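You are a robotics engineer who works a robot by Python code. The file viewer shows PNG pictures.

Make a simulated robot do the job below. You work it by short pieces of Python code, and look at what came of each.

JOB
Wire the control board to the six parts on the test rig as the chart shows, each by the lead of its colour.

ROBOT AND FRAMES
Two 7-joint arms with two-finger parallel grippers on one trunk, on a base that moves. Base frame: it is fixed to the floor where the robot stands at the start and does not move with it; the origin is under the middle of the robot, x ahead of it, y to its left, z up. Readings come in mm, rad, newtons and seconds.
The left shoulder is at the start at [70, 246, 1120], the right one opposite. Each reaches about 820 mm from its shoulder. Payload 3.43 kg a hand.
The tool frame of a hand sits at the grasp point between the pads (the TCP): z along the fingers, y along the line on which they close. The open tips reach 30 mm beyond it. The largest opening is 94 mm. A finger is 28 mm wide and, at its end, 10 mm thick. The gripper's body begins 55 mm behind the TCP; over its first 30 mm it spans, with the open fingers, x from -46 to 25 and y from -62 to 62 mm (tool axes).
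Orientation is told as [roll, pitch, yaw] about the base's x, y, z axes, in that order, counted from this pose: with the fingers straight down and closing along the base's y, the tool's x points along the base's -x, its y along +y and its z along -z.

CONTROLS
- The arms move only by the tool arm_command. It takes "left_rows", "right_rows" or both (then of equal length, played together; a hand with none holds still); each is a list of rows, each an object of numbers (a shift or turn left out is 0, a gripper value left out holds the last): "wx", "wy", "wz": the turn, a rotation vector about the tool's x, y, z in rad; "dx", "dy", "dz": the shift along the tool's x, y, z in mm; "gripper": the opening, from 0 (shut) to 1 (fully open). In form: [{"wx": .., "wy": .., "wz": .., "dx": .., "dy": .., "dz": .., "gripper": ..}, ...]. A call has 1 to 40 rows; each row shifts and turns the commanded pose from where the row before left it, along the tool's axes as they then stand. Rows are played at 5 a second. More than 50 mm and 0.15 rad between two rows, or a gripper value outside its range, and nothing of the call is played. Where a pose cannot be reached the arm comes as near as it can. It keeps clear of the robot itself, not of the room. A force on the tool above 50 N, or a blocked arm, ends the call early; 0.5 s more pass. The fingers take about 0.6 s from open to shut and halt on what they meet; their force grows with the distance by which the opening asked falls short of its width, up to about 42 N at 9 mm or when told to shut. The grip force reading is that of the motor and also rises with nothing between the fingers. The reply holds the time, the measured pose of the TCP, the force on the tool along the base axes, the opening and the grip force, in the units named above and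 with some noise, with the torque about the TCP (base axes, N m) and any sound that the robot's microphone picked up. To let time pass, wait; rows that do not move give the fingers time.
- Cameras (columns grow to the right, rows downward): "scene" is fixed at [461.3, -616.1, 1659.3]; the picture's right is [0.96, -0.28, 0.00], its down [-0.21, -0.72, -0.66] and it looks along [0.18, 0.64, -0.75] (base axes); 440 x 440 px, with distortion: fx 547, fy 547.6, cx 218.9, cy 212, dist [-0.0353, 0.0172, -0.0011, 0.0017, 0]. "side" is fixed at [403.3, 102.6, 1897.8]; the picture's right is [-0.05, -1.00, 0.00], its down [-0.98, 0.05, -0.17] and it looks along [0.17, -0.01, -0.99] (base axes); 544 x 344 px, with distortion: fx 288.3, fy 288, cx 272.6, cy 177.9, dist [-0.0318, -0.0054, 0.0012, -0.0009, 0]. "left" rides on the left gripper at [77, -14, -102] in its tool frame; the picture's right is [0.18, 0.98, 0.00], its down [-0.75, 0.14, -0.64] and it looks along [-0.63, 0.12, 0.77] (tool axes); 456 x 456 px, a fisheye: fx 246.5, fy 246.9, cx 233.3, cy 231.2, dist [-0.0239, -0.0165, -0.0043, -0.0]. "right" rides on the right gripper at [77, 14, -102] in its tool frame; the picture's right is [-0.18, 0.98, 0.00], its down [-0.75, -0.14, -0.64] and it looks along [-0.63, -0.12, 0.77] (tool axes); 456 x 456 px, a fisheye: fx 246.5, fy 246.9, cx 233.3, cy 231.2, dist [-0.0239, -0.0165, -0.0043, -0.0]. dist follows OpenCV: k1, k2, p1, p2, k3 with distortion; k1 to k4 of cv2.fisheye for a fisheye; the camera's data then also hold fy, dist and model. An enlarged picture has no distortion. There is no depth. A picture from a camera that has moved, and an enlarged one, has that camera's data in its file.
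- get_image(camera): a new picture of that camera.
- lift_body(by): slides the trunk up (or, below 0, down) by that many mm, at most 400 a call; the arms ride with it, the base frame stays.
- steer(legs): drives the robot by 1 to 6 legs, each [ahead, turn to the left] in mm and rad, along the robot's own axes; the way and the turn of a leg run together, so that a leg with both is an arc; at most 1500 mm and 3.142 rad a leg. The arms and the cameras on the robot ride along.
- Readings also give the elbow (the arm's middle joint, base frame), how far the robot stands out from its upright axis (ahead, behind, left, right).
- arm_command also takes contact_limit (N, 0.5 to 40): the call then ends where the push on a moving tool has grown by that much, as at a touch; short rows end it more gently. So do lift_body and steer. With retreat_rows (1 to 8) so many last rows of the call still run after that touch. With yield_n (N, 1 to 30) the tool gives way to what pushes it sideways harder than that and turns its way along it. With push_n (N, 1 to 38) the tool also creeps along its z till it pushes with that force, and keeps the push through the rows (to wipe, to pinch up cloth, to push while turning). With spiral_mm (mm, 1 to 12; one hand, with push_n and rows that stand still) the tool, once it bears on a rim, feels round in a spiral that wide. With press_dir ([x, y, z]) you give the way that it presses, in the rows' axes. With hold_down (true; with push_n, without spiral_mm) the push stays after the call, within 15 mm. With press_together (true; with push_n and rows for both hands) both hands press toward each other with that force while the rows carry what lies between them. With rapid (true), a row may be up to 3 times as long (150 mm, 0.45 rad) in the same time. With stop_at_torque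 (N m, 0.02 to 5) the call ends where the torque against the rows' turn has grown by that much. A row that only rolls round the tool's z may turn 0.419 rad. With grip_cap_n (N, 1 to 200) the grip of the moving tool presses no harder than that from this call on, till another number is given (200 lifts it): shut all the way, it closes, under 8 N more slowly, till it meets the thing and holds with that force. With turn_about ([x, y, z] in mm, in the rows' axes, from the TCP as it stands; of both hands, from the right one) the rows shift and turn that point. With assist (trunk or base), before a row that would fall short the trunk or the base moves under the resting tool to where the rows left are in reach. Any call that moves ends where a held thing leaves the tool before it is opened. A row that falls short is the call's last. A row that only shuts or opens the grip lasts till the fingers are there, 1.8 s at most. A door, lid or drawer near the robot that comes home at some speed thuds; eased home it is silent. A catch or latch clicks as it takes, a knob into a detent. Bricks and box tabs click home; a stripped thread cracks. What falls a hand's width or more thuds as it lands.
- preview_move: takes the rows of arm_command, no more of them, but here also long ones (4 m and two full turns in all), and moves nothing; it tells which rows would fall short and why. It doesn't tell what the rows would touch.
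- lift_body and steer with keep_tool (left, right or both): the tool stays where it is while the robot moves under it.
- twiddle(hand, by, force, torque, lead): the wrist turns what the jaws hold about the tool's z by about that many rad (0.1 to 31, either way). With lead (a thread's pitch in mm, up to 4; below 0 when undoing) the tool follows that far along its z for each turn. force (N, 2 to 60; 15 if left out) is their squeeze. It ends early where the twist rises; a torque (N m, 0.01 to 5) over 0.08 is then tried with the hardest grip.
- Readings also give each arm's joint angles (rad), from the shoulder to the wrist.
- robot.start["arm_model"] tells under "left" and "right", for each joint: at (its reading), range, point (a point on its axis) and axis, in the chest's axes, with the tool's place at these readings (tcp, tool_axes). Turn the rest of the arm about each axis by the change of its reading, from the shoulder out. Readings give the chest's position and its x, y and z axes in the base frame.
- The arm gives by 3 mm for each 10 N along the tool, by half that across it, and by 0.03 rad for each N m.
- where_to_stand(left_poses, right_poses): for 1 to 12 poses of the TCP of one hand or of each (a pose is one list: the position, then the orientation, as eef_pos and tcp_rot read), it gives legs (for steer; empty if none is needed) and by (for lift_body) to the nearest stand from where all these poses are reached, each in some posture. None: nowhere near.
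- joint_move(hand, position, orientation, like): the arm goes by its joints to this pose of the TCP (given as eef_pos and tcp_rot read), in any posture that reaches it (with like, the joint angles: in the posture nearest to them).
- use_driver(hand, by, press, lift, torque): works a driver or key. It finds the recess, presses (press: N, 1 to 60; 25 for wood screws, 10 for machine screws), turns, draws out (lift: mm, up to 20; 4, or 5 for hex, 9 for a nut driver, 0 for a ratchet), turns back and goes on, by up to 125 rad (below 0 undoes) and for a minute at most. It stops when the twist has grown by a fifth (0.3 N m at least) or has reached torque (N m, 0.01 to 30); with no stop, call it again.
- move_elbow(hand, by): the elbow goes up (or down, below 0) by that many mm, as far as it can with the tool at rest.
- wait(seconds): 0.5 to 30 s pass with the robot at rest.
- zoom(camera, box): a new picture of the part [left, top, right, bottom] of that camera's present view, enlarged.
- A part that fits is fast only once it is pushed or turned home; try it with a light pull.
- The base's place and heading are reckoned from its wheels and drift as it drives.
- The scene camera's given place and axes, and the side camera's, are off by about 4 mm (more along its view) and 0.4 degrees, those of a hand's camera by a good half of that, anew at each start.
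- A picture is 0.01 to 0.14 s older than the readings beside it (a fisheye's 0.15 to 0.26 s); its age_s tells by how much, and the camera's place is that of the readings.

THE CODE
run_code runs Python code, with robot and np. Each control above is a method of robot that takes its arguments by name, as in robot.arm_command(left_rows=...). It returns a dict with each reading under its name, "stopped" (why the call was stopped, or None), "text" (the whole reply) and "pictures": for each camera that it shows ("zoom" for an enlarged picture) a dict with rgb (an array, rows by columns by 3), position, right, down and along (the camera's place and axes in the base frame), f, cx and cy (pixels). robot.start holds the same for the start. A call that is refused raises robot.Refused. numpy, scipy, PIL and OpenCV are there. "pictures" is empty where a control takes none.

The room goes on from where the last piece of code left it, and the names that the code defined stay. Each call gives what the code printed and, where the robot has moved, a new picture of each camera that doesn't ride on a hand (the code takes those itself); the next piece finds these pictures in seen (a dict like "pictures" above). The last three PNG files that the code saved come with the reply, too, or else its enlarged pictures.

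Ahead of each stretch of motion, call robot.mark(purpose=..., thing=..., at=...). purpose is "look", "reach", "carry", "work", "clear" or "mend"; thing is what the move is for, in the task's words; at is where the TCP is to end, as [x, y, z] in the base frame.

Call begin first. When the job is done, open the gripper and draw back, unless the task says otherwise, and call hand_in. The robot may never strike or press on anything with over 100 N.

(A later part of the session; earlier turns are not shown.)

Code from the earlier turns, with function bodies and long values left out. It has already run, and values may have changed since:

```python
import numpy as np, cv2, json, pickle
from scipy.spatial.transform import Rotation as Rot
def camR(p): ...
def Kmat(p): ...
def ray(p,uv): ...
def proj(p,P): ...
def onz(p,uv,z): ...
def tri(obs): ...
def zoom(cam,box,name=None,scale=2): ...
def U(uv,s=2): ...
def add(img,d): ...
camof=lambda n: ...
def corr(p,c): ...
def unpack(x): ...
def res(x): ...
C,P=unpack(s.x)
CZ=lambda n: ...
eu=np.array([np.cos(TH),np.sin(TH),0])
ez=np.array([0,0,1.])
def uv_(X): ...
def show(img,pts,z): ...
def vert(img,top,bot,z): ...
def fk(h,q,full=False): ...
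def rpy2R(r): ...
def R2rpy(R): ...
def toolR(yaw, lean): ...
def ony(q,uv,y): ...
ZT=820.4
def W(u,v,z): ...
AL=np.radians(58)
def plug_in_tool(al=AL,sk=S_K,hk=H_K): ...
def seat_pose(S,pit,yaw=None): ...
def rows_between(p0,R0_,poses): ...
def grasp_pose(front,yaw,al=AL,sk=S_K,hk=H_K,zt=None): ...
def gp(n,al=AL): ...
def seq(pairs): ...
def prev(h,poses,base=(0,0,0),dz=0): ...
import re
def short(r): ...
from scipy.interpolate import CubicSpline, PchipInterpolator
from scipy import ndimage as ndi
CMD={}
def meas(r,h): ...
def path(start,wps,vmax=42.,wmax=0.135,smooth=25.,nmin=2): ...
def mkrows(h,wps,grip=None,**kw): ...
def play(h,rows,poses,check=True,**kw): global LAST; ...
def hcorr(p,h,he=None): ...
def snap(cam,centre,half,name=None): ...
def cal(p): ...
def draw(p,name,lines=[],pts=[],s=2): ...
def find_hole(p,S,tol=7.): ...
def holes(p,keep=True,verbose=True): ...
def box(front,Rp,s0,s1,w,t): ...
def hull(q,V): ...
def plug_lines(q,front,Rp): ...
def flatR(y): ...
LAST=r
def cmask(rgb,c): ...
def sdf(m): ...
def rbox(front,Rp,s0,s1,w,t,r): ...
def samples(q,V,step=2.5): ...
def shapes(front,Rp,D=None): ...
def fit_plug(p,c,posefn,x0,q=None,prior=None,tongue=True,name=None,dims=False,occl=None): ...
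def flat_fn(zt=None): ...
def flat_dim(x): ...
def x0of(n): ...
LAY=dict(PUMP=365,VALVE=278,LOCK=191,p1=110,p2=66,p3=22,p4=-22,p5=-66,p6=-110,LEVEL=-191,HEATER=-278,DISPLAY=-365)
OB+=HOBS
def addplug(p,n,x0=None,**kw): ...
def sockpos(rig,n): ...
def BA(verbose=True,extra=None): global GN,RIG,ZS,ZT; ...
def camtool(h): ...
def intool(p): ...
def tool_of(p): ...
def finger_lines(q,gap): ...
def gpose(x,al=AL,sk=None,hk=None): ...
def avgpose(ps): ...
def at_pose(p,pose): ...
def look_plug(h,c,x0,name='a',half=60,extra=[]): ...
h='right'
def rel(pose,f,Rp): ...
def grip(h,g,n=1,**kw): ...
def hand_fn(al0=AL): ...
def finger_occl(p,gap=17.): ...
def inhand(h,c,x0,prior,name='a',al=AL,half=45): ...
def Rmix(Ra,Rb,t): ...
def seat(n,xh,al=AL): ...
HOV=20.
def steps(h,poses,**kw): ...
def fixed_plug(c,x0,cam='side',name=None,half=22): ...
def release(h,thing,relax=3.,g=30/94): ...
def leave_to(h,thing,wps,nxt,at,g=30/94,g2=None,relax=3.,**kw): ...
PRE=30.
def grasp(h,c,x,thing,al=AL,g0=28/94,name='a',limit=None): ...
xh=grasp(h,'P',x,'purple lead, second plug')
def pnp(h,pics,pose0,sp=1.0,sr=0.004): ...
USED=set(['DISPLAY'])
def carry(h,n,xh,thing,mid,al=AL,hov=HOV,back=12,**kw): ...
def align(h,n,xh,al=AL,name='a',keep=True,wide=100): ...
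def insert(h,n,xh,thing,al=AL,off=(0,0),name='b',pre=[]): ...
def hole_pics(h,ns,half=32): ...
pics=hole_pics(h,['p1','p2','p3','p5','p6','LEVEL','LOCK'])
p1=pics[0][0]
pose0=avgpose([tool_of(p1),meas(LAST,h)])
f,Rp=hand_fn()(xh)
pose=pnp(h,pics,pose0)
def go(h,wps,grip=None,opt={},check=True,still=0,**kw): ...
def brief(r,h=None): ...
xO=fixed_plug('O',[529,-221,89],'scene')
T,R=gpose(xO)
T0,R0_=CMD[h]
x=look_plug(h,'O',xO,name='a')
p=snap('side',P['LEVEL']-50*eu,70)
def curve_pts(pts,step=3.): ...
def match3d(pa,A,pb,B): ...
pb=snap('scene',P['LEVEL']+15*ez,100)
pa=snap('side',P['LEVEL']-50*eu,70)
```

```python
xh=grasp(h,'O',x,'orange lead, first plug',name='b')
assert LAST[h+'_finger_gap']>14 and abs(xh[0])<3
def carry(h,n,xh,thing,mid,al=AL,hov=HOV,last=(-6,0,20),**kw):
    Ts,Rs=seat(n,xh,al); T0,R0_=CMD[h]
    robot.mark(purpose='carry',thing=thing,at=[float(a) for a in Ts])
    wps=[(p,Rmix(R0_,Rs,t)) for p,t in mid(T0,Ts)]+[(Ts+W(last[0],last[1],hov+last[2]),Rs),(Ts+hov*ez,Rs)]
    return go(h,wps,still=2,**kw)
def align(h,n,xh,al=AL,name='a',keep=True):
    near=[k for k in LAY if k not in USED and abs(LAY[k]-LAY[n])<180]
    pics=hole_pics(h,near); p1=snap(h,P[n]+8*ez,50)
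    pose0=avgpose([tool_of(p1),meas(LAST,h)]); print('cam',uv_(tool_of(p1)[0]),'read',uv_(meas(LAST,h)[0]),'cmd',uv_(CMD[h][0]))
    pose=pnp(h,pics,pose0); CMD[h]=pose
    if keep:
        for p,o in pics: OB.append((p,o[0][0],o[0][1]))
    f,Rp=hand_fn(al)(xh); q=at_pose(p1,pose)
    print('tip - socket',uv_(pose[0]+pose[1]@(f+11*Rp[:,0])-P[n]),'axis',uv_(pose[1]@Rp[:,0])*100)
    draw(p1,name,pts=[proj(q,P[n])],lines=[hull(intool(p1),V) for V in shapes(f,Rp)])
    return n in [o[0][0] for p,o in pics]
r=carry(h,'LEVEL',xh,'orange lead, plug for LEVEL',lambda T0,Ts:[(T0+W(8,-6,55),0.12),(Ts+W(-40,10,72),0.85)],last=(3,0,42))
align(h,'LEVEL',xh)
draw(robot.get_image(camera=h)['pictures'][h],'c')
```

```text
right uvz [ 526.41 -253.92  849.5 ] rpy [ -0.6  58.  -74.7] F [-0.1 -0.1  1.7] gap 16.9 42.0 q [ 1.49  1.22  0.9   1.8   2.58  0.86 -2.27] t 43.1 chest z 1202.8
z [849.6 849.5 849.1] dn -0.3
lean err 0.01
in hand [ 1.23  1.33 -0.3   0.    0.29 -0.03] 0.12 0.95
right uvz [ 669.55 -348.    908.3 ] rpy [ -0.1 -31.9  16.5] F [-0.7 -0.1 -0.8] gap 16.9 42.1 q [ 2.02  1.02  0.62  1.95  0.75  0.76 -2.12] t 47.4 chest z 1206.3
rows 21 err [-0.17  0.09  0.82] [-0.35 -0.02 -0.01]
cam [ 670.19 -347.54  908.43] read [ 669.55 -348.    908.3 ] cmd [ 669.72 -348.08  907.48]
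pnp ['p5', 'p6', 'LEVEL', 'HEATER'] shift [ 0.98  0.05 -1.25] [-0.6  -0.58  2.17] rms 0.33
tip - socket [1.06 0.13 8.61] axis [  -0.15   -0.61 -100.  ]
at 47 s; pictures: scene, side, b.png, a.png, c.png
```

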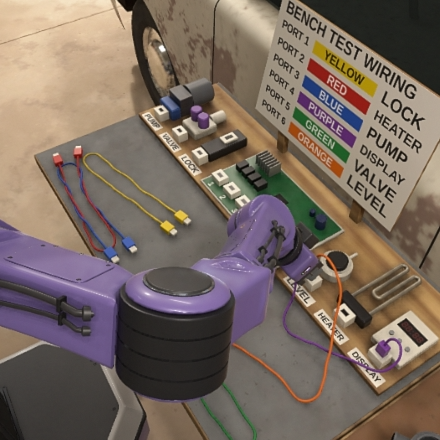

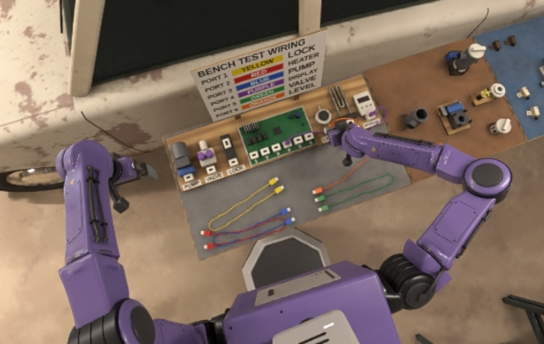

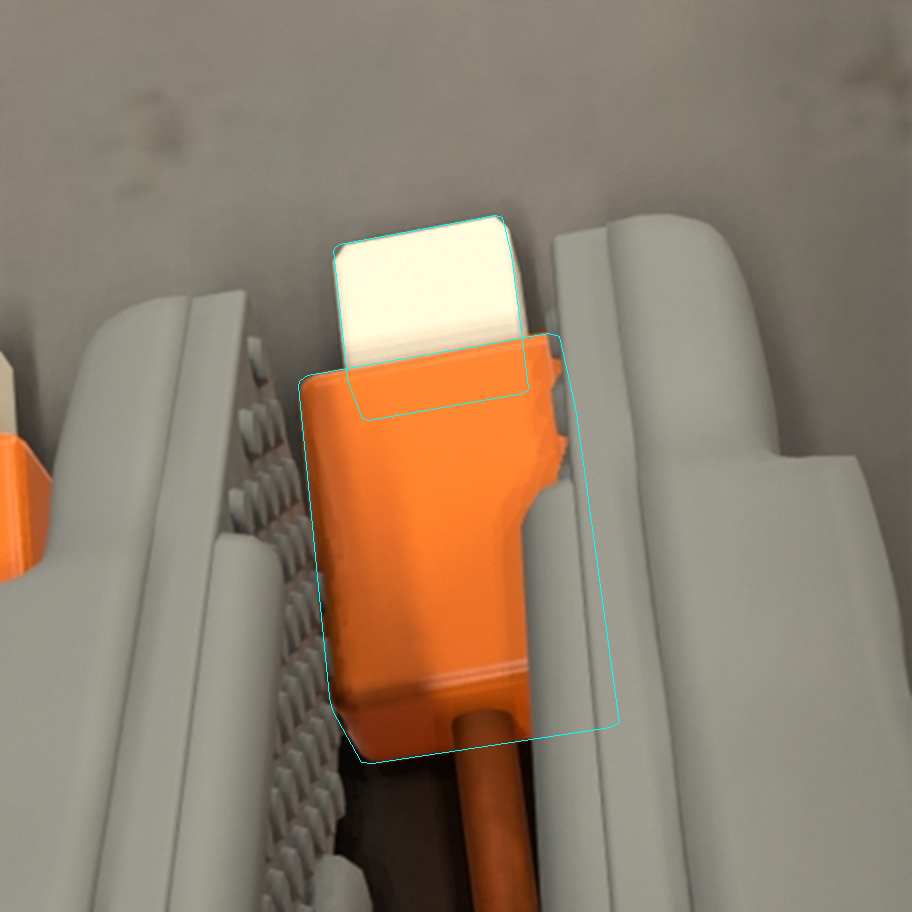

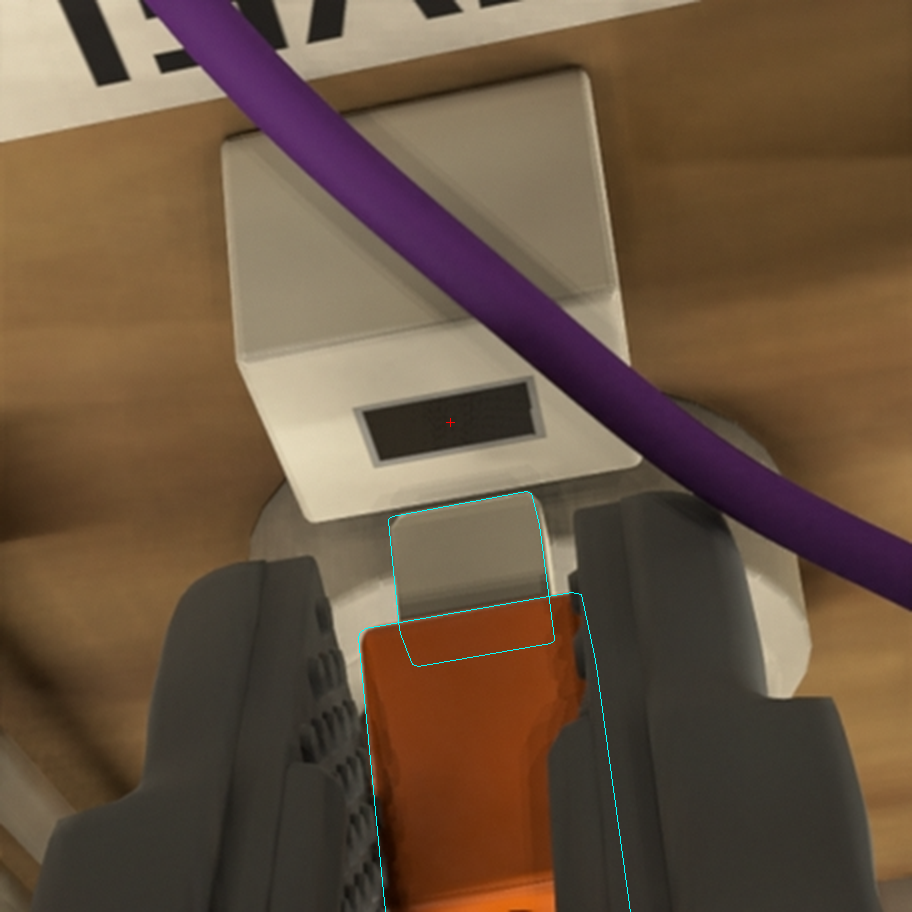

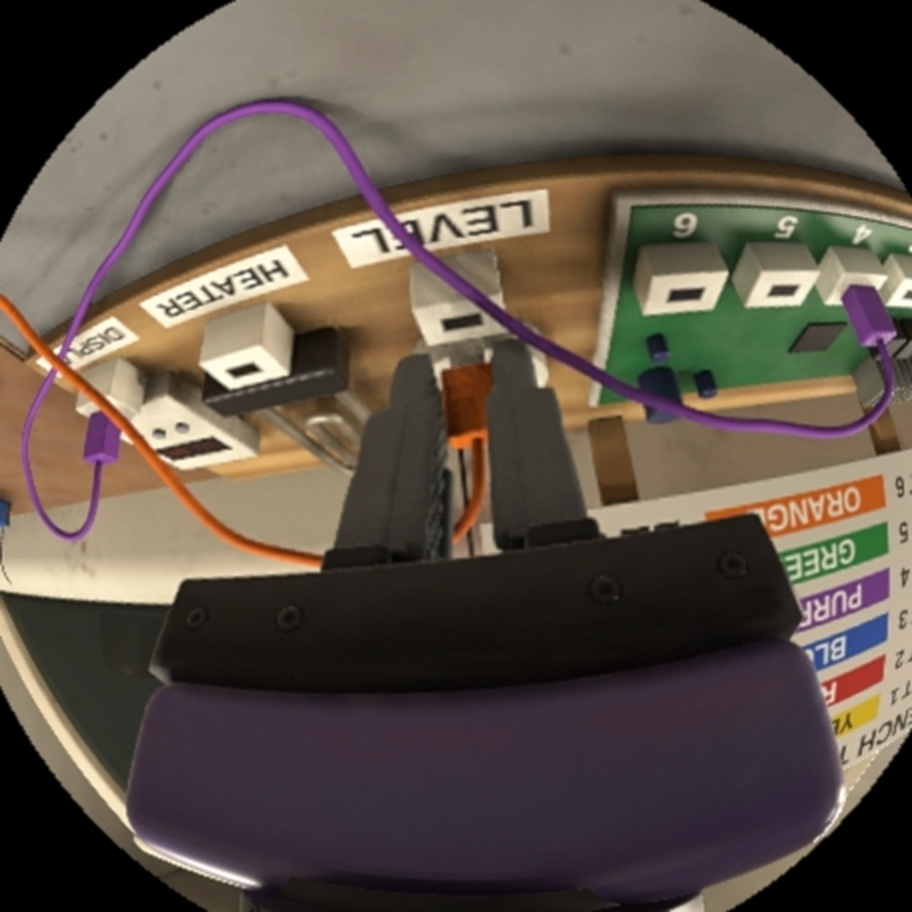

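```python
insert(h,'LEVEL',xh,'orange plug into LEVEL socket')
p=snap('side',W(490,-260,ZT),50); draw(p,'c')
```

```text
right uvz [ 668.98 -347.82  895.3 ] rpy [  0.3 -32.5  16. ] F [ 1.9 -0.8  4. ] gap 16.9 41.6 q [ 1.98  1.02  0.63  1.94  0.7   0.74 -2.05] t 49.1 chest z 1206.3
entered: above seat 7.8 F [ 1.86 -0.76  4.  ]
right uvz [ 668.53 -347.58  888.2 ] rpy [  0.3 -32.9  16.1] F [ 0.6 -2.1 10.4] gap 16.9 42.2 q [ 1.95  1.01  0.63  1.92  0.66  0.73 -2.02] t 50.2 chest z 1206.2
['heard: snap']
pressed: above seat [-1.19  0.5   0.72] F [ 0.63 -2.07 10.4 ] snap True
right uvz [ 669.   -347.73  888.5 ] rpy [  0.5 -32.1  16. ] F [ 1.2 -0.4 -2.4] gap 16.9 42.2 q [ 1.96  1.01  0.63  1.93  0.7   0.73 -2.04] t 50.8 chest z 1207.1
pulled: above seat [-0.72  0.36  1.02] F [ 1.25 -0.37 -2.4 ]
at 51 s; pictures: scene, side, b.png, c.png
```

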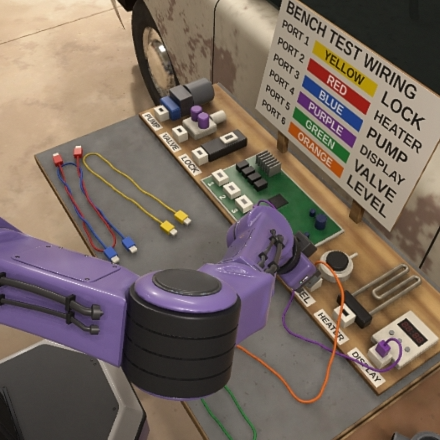

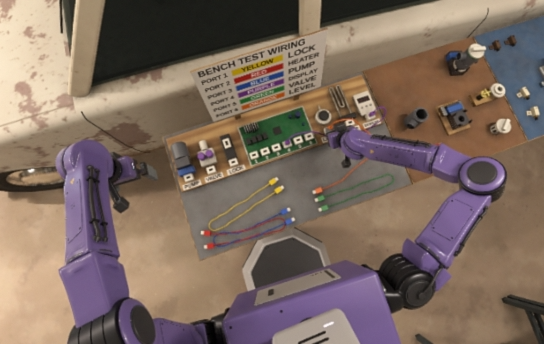

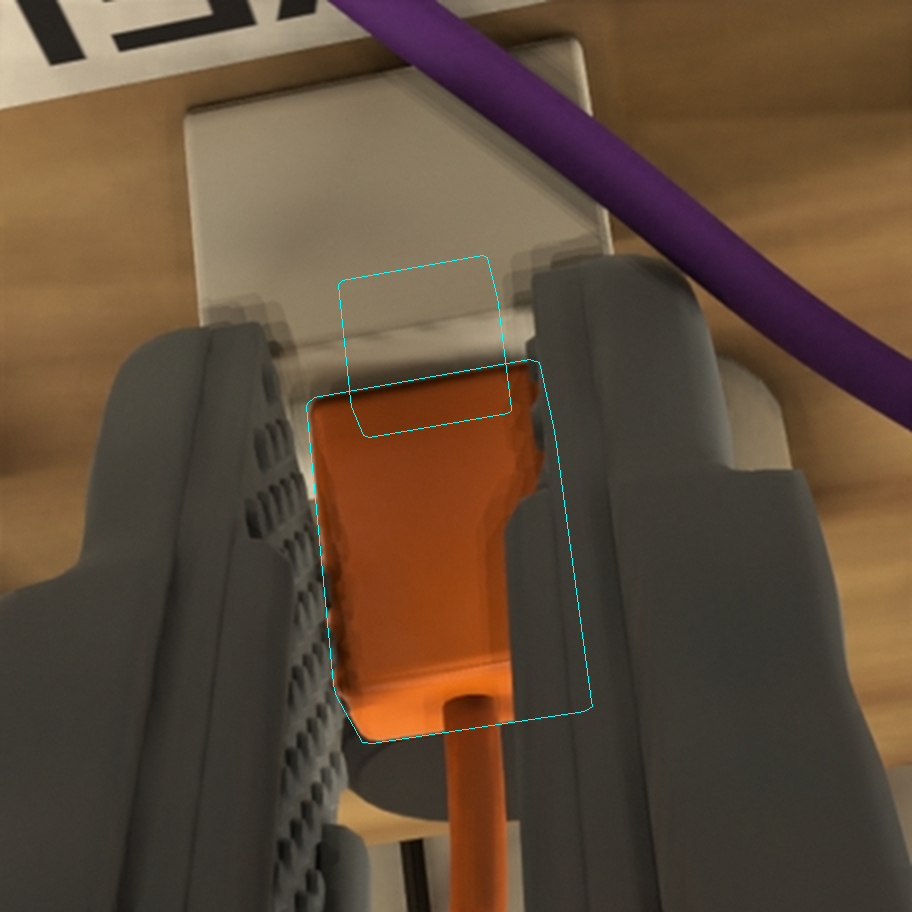

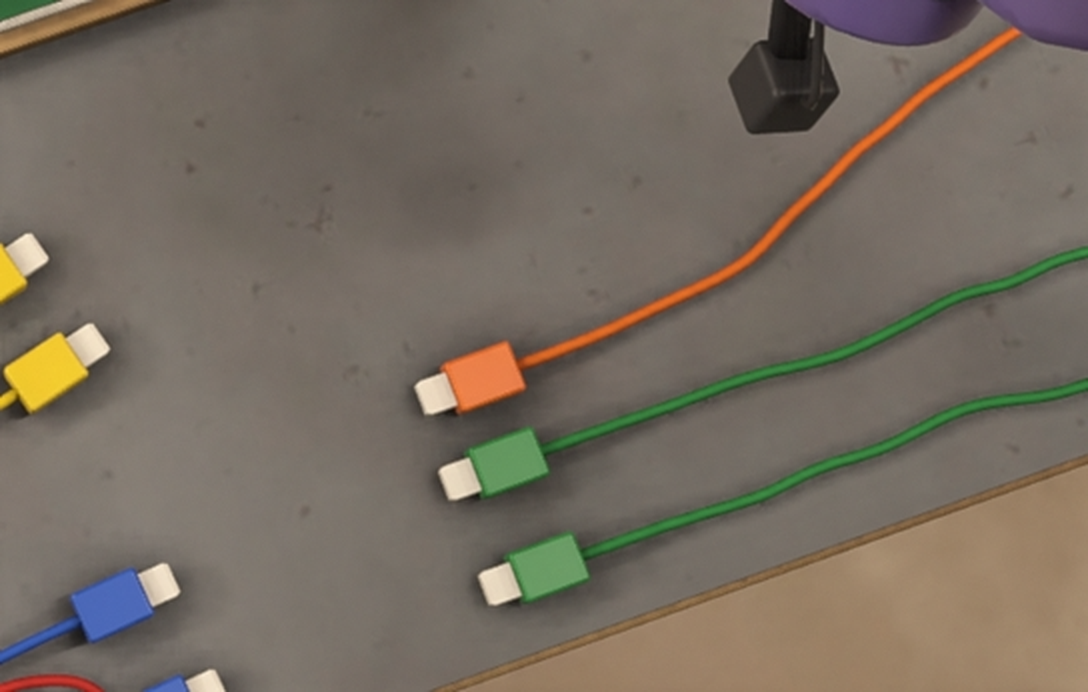

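```python
xO=fixed_plug('O',[490,-221,89],half=45); T,R=gpose(xO+[3,0,0]); T0,R0_=CMD[h]
r=leave_to(h,'orange plug in LEVEL',[(W(610,-335,945),Rmix(R0_,R,0.12)),(T+W(8,-8,58),Rmix(R0_,R,0.93)),(T+24*ez,R)],'orange lead, second plug',T,relax=1.8,g2=26/94,still=1)
x=look_plug(h,'O',xO,name='a')
xg=fixed_plug('G',[460,-219,90],half=45)
```

```text
side plug [ 489.89 -220.64   88.9 ] 0.44 0.62
right uvz [ 489.58 -249.69  873.8 ] rpy [  0.3  58.3 -74.5] F [-0.3  0.2  0.4] gap 26.0 0.1 q [ 1.67  1.35  0.74  1.98  2.52  0.8  -2.21] t 55.9 chest z 1206.5
rows 19 err [-2.71  2.46  0.7 ] [ 0.31 -0.1  -0.33]
plug [ 488.2  -221.35   89.65] 0.26 0.83
side plug [ 459.69 -217.95   88.84] 0.28 0.75
at 56 s; pictures: scene, side, a.png
```

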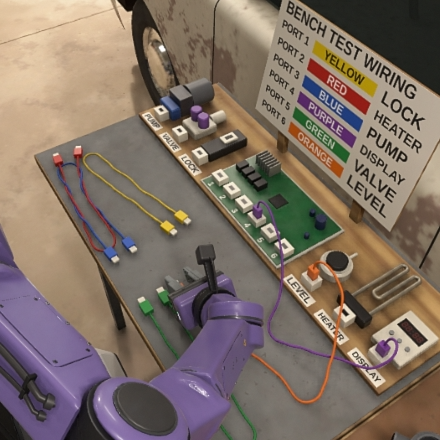

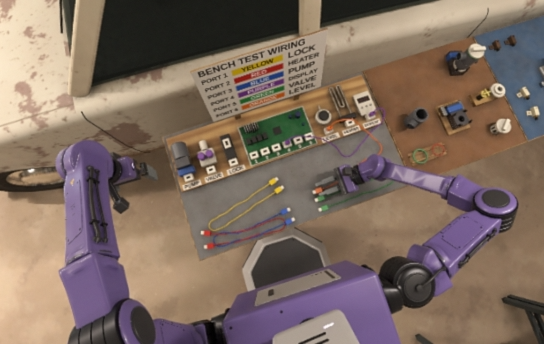

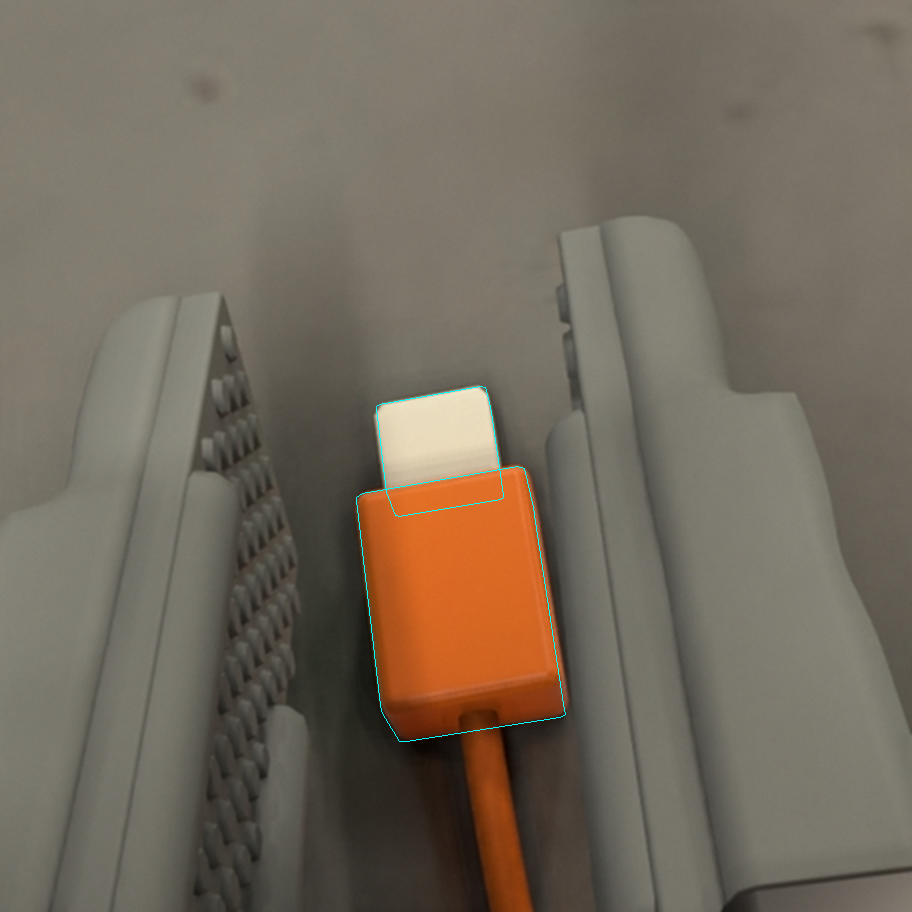

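```python
MID={'left':[],'right':[]}
def note_mid(h,xh,al=AL):
    q=hcorr(camtool(h),h); f,Rp=hand_fn(al)(xh); MID[h].append(camR(q)@(f-8*Rp[:,0]-q['position']))
def extra(d):
    r=[]
    for hh in MID:
        q=hcorr(camtool(hh),hh,d[hh])
        r+=[(q['position']+camR(q).T@c)[1]/0.25 for c in MID[hh]]
    return np.array(r)
note_mid('right',xh); BA(extra=extra)
x=look_plug(h,'O',xO,name=None)
xh=grasp(h,'O',x+[2.9,0,0],'orange lead, second plug',g0=26/94,limit=4,name='b')
```

```text
rms 0.33848508610829925 rig [ 693.54 -157.2   854.12] -0.1558190629201442 +- [0.61 0.46 0.66 1.57] zt 820.0335367530444 odo [-1.82  1.11 -2.7 ]
scene [-4.92 -1.74 -2.32 -4.02  5.33 -1.17] +- [2.7  0.99 1.5  1.08 3.04 1.62]
side [ 3.22 -2.75 -1.29 -2.09 -1.8  -3.56] +- [3.72 2.37 1.33 2.1  3.56 1.65]
left [ 1.21 -0.89  1.62 -2.15  0.04  4.31] +- [0.75 1.07 1.01 2.32 1.74 1.87]
right [-0.66 -1.63  1.45 -1.15 -0.14  0.57] +- [0.34 0.66 0.71 1.82 1.47 1.36]
left [ 476.9  424.6 1266.8] [ 0.12  0.41  0.05  0.93 -0.59 -0.03]
right [ 280.7  -32.7 1208.6] [ 0.11  0.19  0.43  2.31 -1.68 -0.29]
right [ 422.    55.  1294.3] [-0.4   0.26  0.09 -0.09  0.87  0.42]
right [575.6   0.9 934.4] [ 0.3  -0.64 -0.65 -1.    0.34 -0.26]
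right [575.7  -1.3 952.9] [ 0.12 -0.24  1.62  4.17 -0.46 -2.76]
right [ 623.5 -160.6  954.6] [ 0.64 -0.09 -0.83 -1.4   0.02  1.47]
right [ 672.6  -74.2 1014.9] [ 0.19  0.19  0.51  1.11  0.8  -0.36]
right [ 673.9  -73.4 1016.3] [-0.97  0.1  -0.37 -0.9   0.73  4.92]
plug [ 489.48 -220.46   89.47] 0.27 0.85
right uvz [ 491.87 -251.11  848.  ] rpy [ -0.3  57.9 -74.1] F [0.5 0.2 0.3] gap 26.0 0.0 q [ 1.57  1.27  0.77  1.9   2.6   0.8  -2.31] t 57.5 chest z 1206.5
right uvz [ 492.03 -251.26  848.  ] rpy [ -0.3  57.9 -74. ] F [ 0.4 -0.7 -0.3] gap 16.9 41.9 q [ 1.57  1.27  0.77  1.9   2.6   0.8  -2.31] t 58.1 chest z 1206.5
z [848.3 848.  848.4] dn 0.16
lean err -0.1
in hand [ 0.78  0.31  0.22 -0.1   0.4  -0.  ] 0.11 0.97
at 58 s; pictures: scene, side, b.png
```

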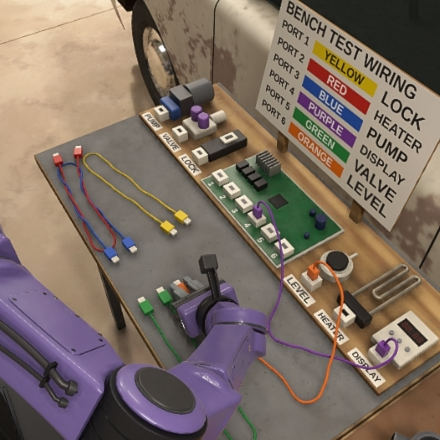

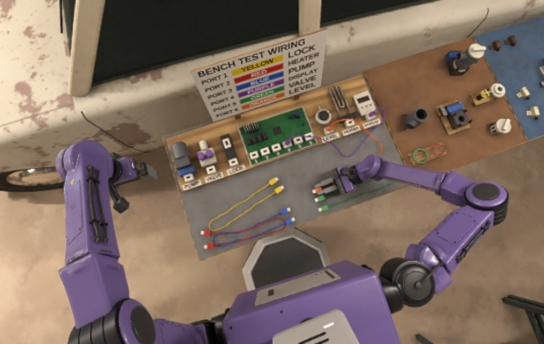

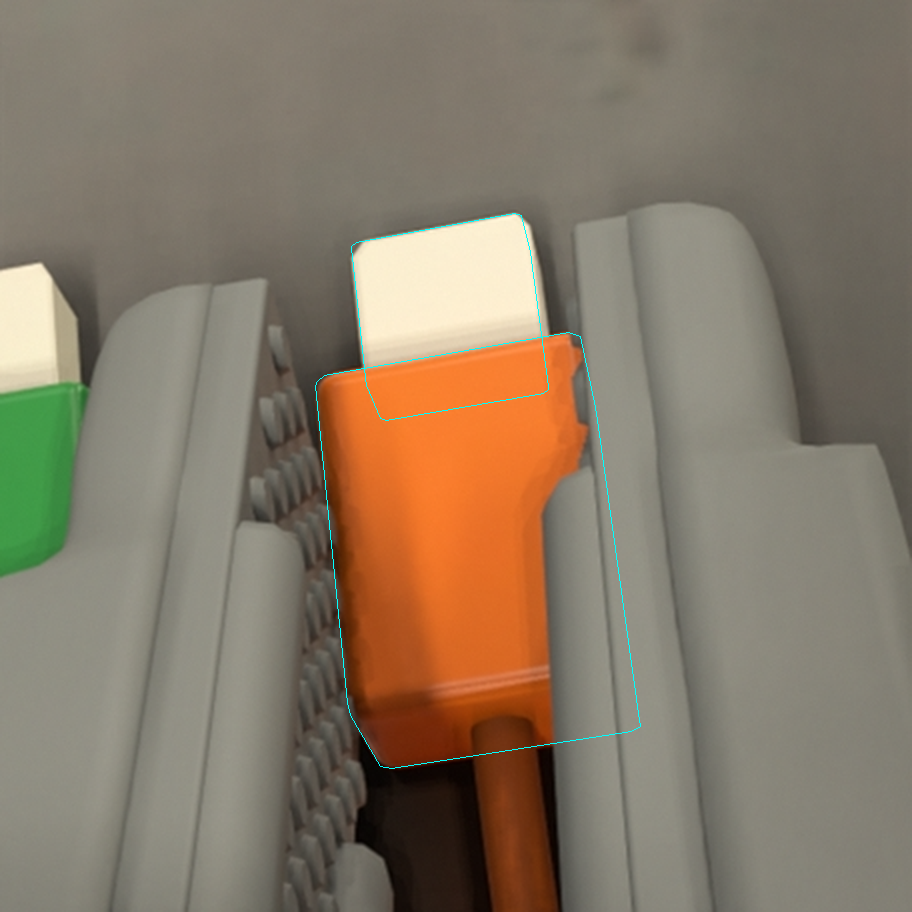

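```python
def skel(m):
    m=m.copy(); D=ndi.distance_transform_edt(m); 
    mx=np.zeros_like(m)
    for a,b in((0,1),(1,0)):
        mx|=(D>=np.roll(D,(a,b),(0,1)))&(D>=np.roll(D,(-a,-b),(0,1)))&(D+1e-3>0.9*ndi.maximum_filter(D,5))&m
    return mx,D
def cable3d(c,centre,hs=100,hd=70,zr=(815,960),name=None,show=True):
    pb=snap('scene',centre,hs); pa=snap('side',centre,hd); qa,qb=cal(pa),cal(pb); R_=[]
    for p,q in((pa,qa),(pb,qb)):
        m=cmask(p['rgb'],c); mmpx=((centre-q['position'])@q['along'])/q['f']
        big=cv2.morphologyEx(m.astype(np.uint8),cv2.MORPH_OPEN,cv2.getStructuringElement(cv2.MORPH_ELLIPSE,(int(9/mmpx)|1,)*2))>0
        m&=~ndi.binary_dilation(big,iterations=3)
        lab,n=ndi.label(m,np.ones((3,3))); sz=ndi.sum(m,lab,range(n+1)); m=sz[lab]>40; m&=lab>0
        s,D=skel(m); R_.append((s,m))
    ii,jj=np.nonzero(R_[0][0]); A=ray(qa,np.c_[jj,ii]); Db=ndi.distance_transform_edt(R_[1][1]); out=[]
    zs=np.arange(zr[0],zr[1],1.)
    for d in A[::3]:
        X=qa['position']+d*((zs-qa['position'][2])/d[2])[:,None]; v=ndi.map_coordinates(Db,proj(qb,X).T[::-1],order=1)
        lab,n=ndi.label(v>0.8)
        for k in range(1,n+1): w=v*(lab==k); out.append(np.r_[uv_((X*w[:,None]).sum(0)/w.sum()),(lab==k).sum()])
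    out=np.array(out)
    if show:
        for v0 in np.arange(np.ceil(out[:,1].max()/15)*15,out[:,1].min(),-15):
            o=out[np.abs(out[:,1]-v0)<2.]
            if len(o):
                cl=[]
                for a in o:
                    if not any(np.linalg.norm(a[[0,2]]-b[[0,2]])<10 for b in cl): cl.append(a)
                print('v',v0,[(int(a[0]),int(a[2])) for a in cl])
    if name: draw(pa,name+'1'); draw(pb,name+'2')
    return out
o=cable3d('P',W(660,-290,870),hs=80,hd=55,name='c')
```

```text
v -195.0 [(695, 903)]
v -210.0 [(703, 872), (713, 839)]
v -225.0 [(697, 884), (691, 903), (702, 869)]
v -240.0 [(694, 874), (679, 917), (675, 928), (667, 950)]
v -255.0 [(690, 870), (677, 905)]
v -270.0 [(672, 899)]
v -285.0 [(667, 890)]
v -300.0 [(659, 886)]
v -315.0 [(650, 874)]
v -360.0 [(602, 834)]
v -390.0 [(573, 906), (572, 893), (475, 949), (475, 936)]
at 58 s; pictures: c1.png, c2.png
```

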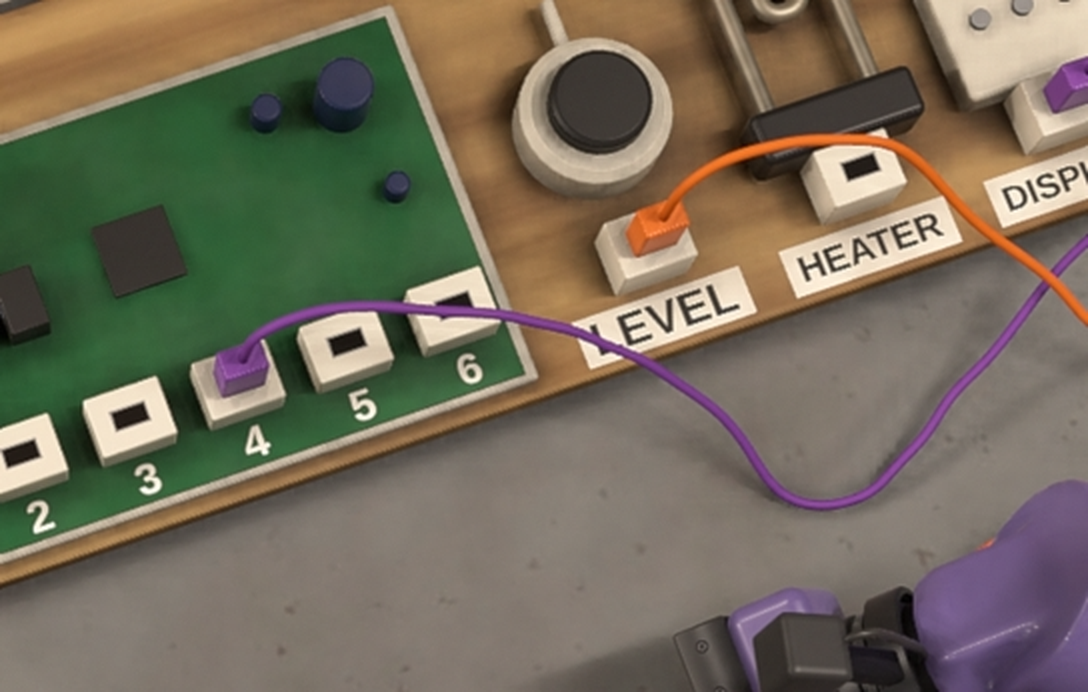

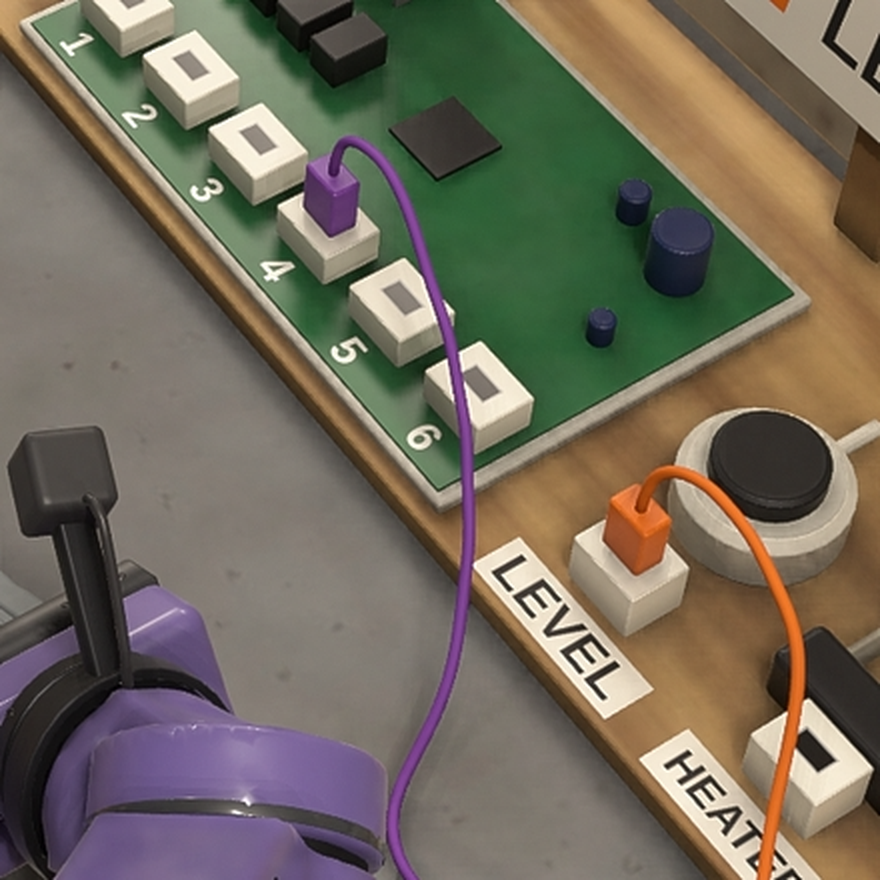

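```python
r=carry(h,'p6',xh,'orange lead, plug for port 6',lambda T0,Ts:[(T0+W(10,0,52),0.15),(Ts+W(-95,0,26),0.92)],last=(-55,0,-1),hov=18)
align(h,'p6',xh)
draw(robot.get_image(camera=h)['pictures'][h],'c')
```

```text
right uvz [ 670.68 -267.13  903.9 ] rpy [  0.5 -31.9  16. ] F [ 0.9 -1.5 -0.8] gap 16.9 42.0 q [ 2.09  0.66  0.51  1.97  0.72  0.71 -1.68] t 62.4 chest z 1203.4
rows 21 err [-0.36 -0.07 -0.48] [-0.02  0.19 -0.24]
cam [ 671.55 -268.58  903.2 ] read [ 670.68 -267.13  903.9 ] cmd [ 671.04 -267.05  904.38]
pnp ['p3', 'p5', 'p6', 'HEATER'] shift [ 0.24 -0.25 -0.62] [0.82 0.26 2.27] rms 0.22
tip - socket [ 0.13 -1.04  5.45] axis [  -0.44    0.06 -100.  ]
at 62 s; pictures: scene, side, a.png, c.png
```

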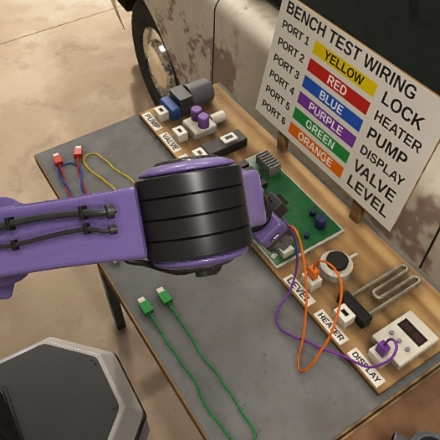

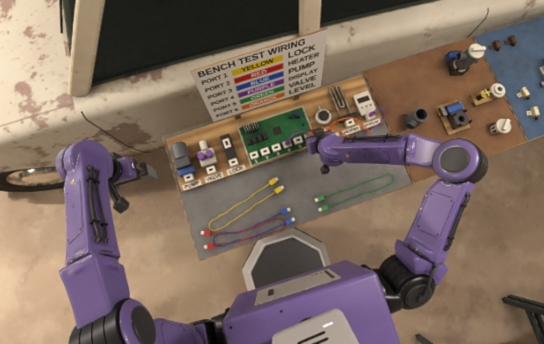

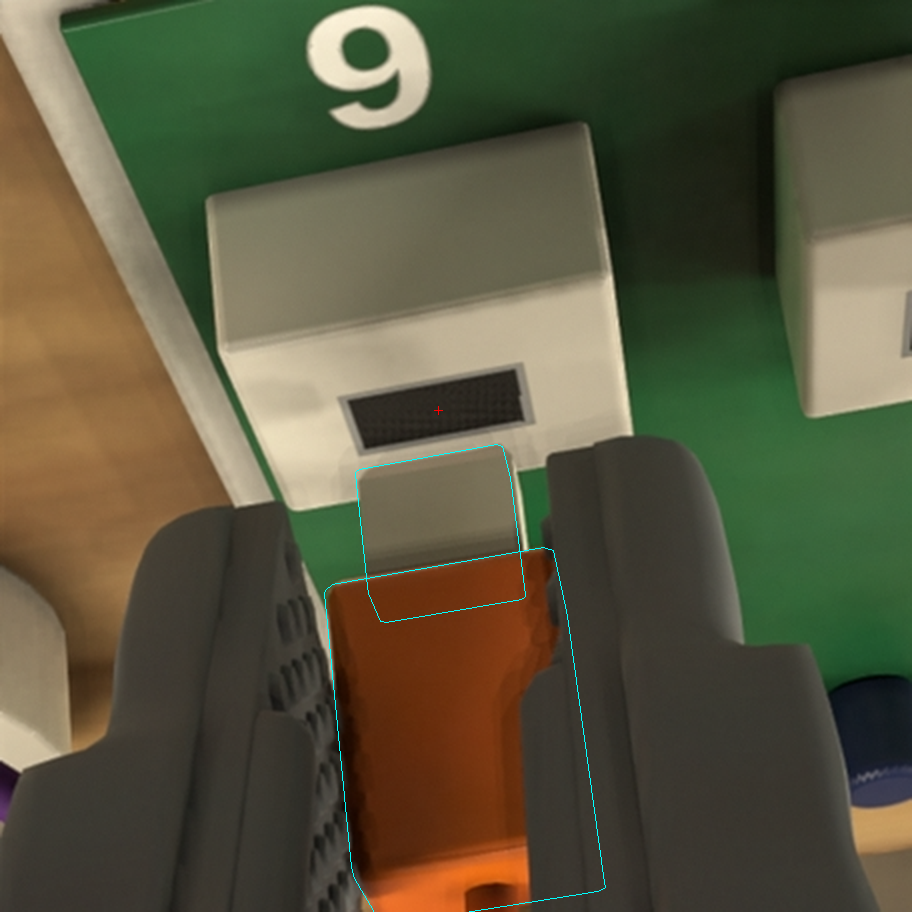

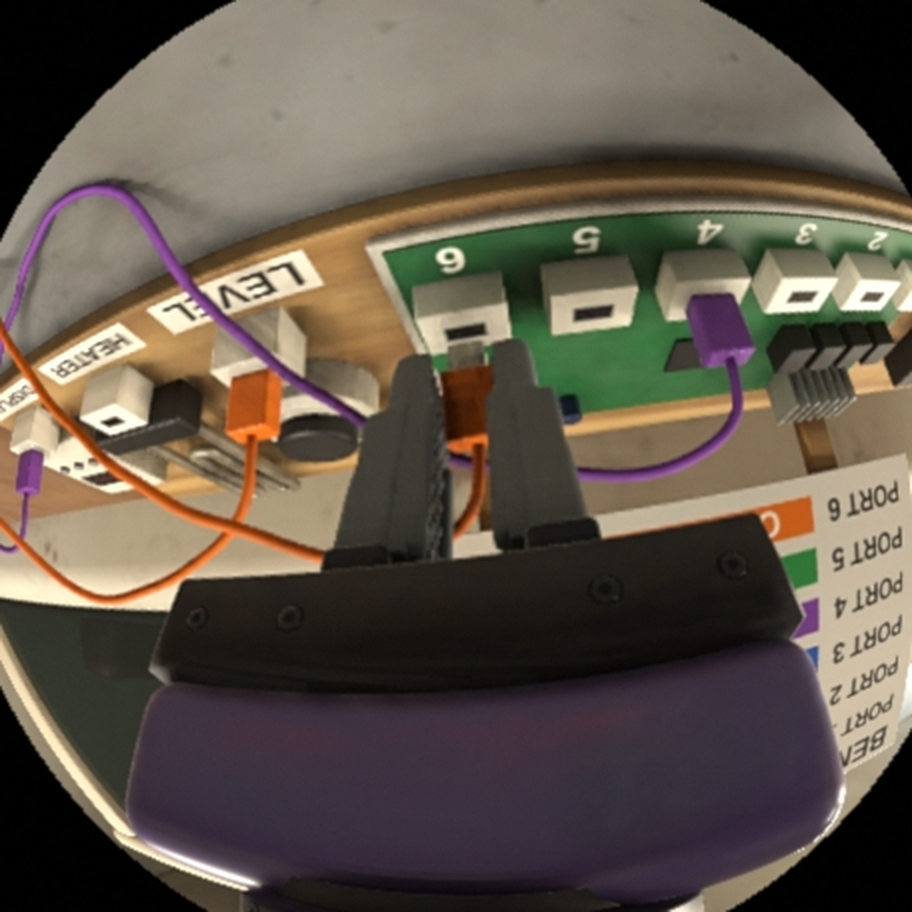

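```python
insert(h,'p6',xh,'orange plug into port 6')
```

```text
right uvz [ 670.59 -266.37  896.  ] rpy [  0.2 -32.8  16.7] F [ 1.5 -1.3  4.3] gap 16.9 41.9 q [ 2.06  0.66  0.52  1.96  0.65  0.72 -1.64] t 63.7 chest z 1203.5
entered: above seat 9.6 F [ 1.5  -1.28  4.3 ]
at 64 s; pictures: scene, side, b.png
```

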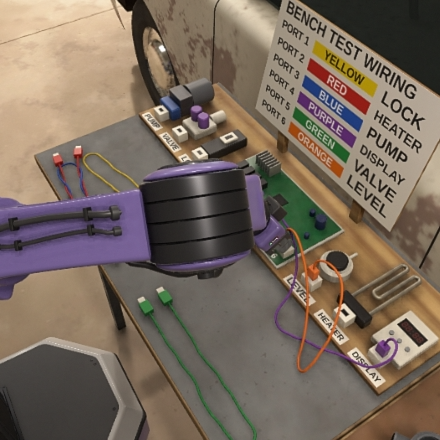

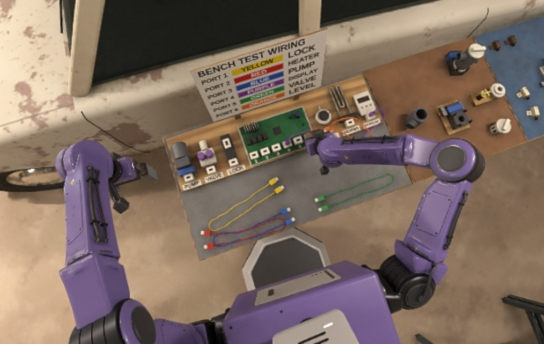

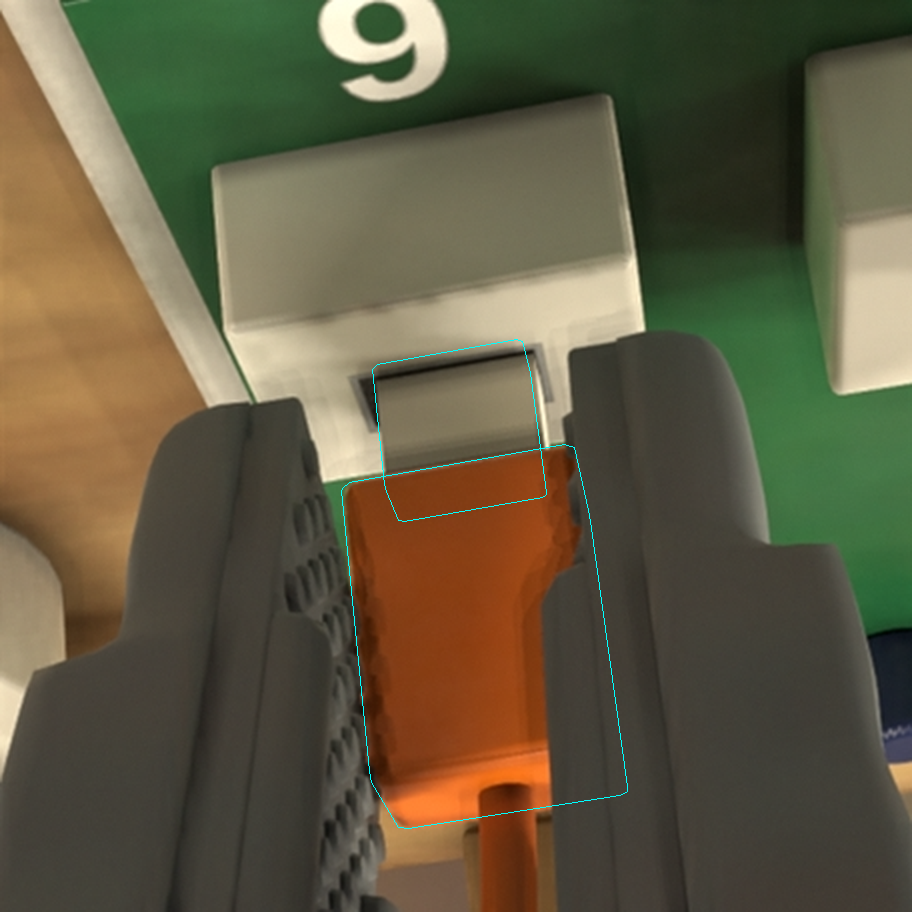

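```python
def press(h,n,xh,al=AL,d=(0,0),name='b',deep=-5.8):
    Ts,Rs=seat(n,xh,al); T1,R1=CMD[h]; d0=(T1-Ts)[2]; B=T1-d0*ez+W(d[0],d[1],0)
    r=steps(h,[(B+z*ez,R1) for z in np.linspace(d0,deep,5)[1:]],contact_limit=22)
    ok='snap' in r['text'] or 'click' in r['text']
    print('pressed: above seat',uv_(meas(r,h)[0]-Ts),'snap',ok)
    if ok:
        Fz=r[h+'_wrist_force'][2]; up=float(np.clip(Fz*0.47+2.6,2.5,10)); T1=CMD[h][0]
        r=steps(h,[(T1+z*ez,R1) for z in(up*.65,up,up)])
        print('pulled: above seat',uv_(meas(r,h)[0]-Ts)); USED.add(n)
    p=snap(h,P[n]+8*ez,50); draw(p,name,lines=[hull(intool(p),V) for V in shapes(*hand_fn(al)(xh))])
    return ok
press(h,'p6',xh,d=(0.2,-0.4))
```

```text
right uvz [ 670.62 -267.32  886.6 ] rpy [  0.5 -32.8  16.4] F [-0.7 -1.3  9.9] gap 16.9 41.9 q [ 2.03  0.66  0.52  1.95  0.62  0.71 -1.62] t 64.9 chest z 1204.4
['heard: snap']
pressed: above seat [-0.42 -0.27  0.22] snap True
right uvz [ 671.13 -267.36  886.9 ] rpy [  0.5 -32.   16.5] F [ 0.2 -0.3 -6.1] gap 16.9 42.3 q [ 2.04  0.65  0.52  1.95  0.65  0.71 -1.63] t 65.7 chest z 1204.5
pulled: above seat [ 0.09 -0.31  0.52]
at 66 s; pictures: scene, side, b.png
```

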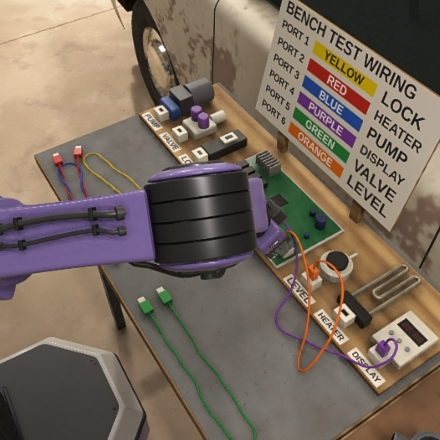

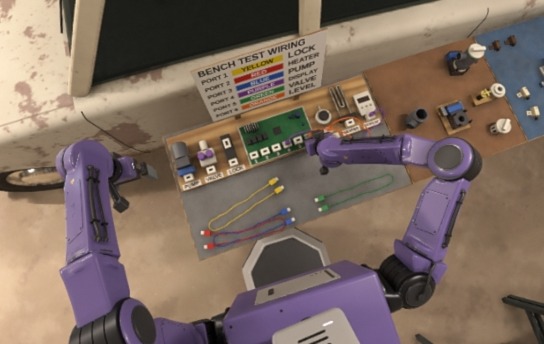

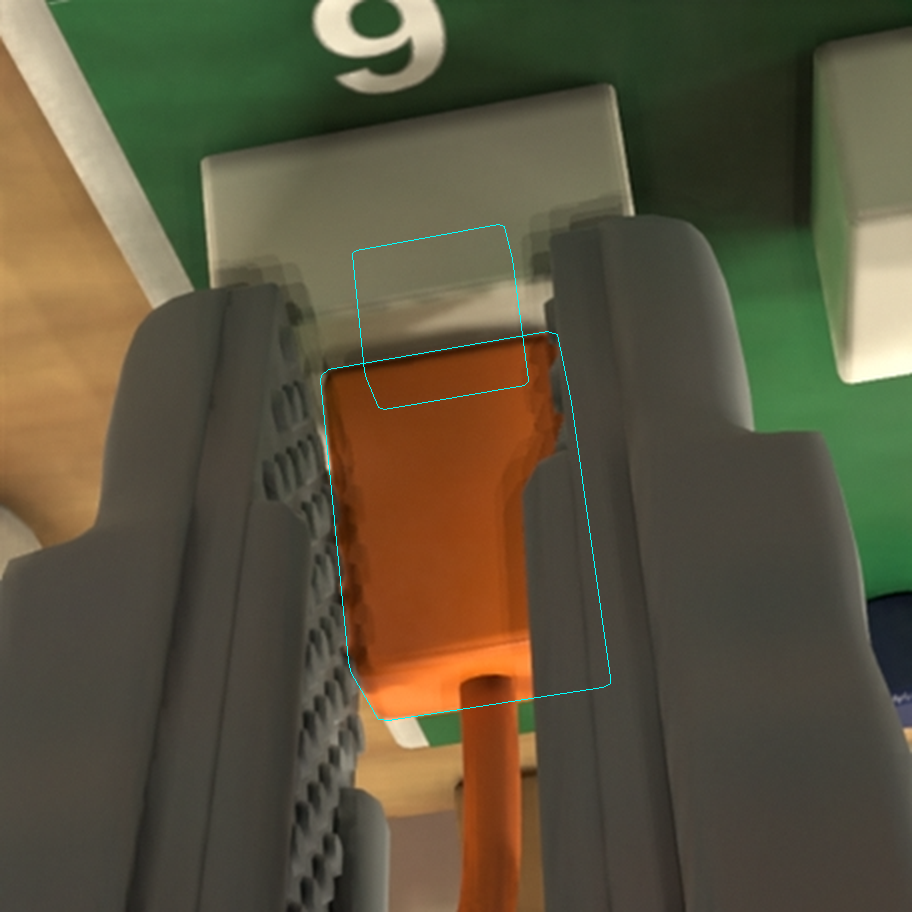

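```python
note_mid('right',xh)
xG=fixed_plug('G',[460,-218,89.5],'scene'); T,R=gpose(xG); T0,R0_=CMD[h]
r=leave_to(h,'orange plug in port 6',[(W(595,-265,935),Rmix(R0_,R,0.12)),(T+W(12,-4,58),Rmix(R0_,R,0.93)),(T+PRE*ez,R)],'green lead, first plug',T,relax=3,still=1)
x=look_plug(h,'G',xG,name='a')
o=cable3d('P',W(660,-260,870),hs=80,hd=55,name='c')
```

```text
scene plug [ 460.55 -217.22   88.88] 0.13 0.93
right uvz [ 459.18 -249.05  880.3 ] rpy [  0.5  58.1 -73.7] F [0.4 0.2 0.4] gap 29.6 0.1 q [ 1.87  1.43  0.52  2.09  2.45  0.79 -2.18] t 70.8 chest z 1204.1
rows 19 err [-0.75 -0.31  1.9 ] [ 0.16 -0.21  0.33]
plug [ 459.77 -218.02   89.39] 0.19 0.96
v -195.0 [(698, 906)]
v -210.0 [(700, 910)]
v -225.0 [(700, 910)]
v -240.0 [(701, 903)]
v -255.0 [(700, 901)]
v -270.0 [(711, 858), (716, 843), (722, 825)]
v -285.0 [(681, 931), (689, 905)]
v -330.0 [(672, 869)]
v -345.0 [(652, 853)]
v -360.0 [(609, 824)]
v -375.0 [(597, 826)]
v -390.0 [(593, 922)]
at 71 s; pictures: scene, side, a.png, c1.png, c2.png
```

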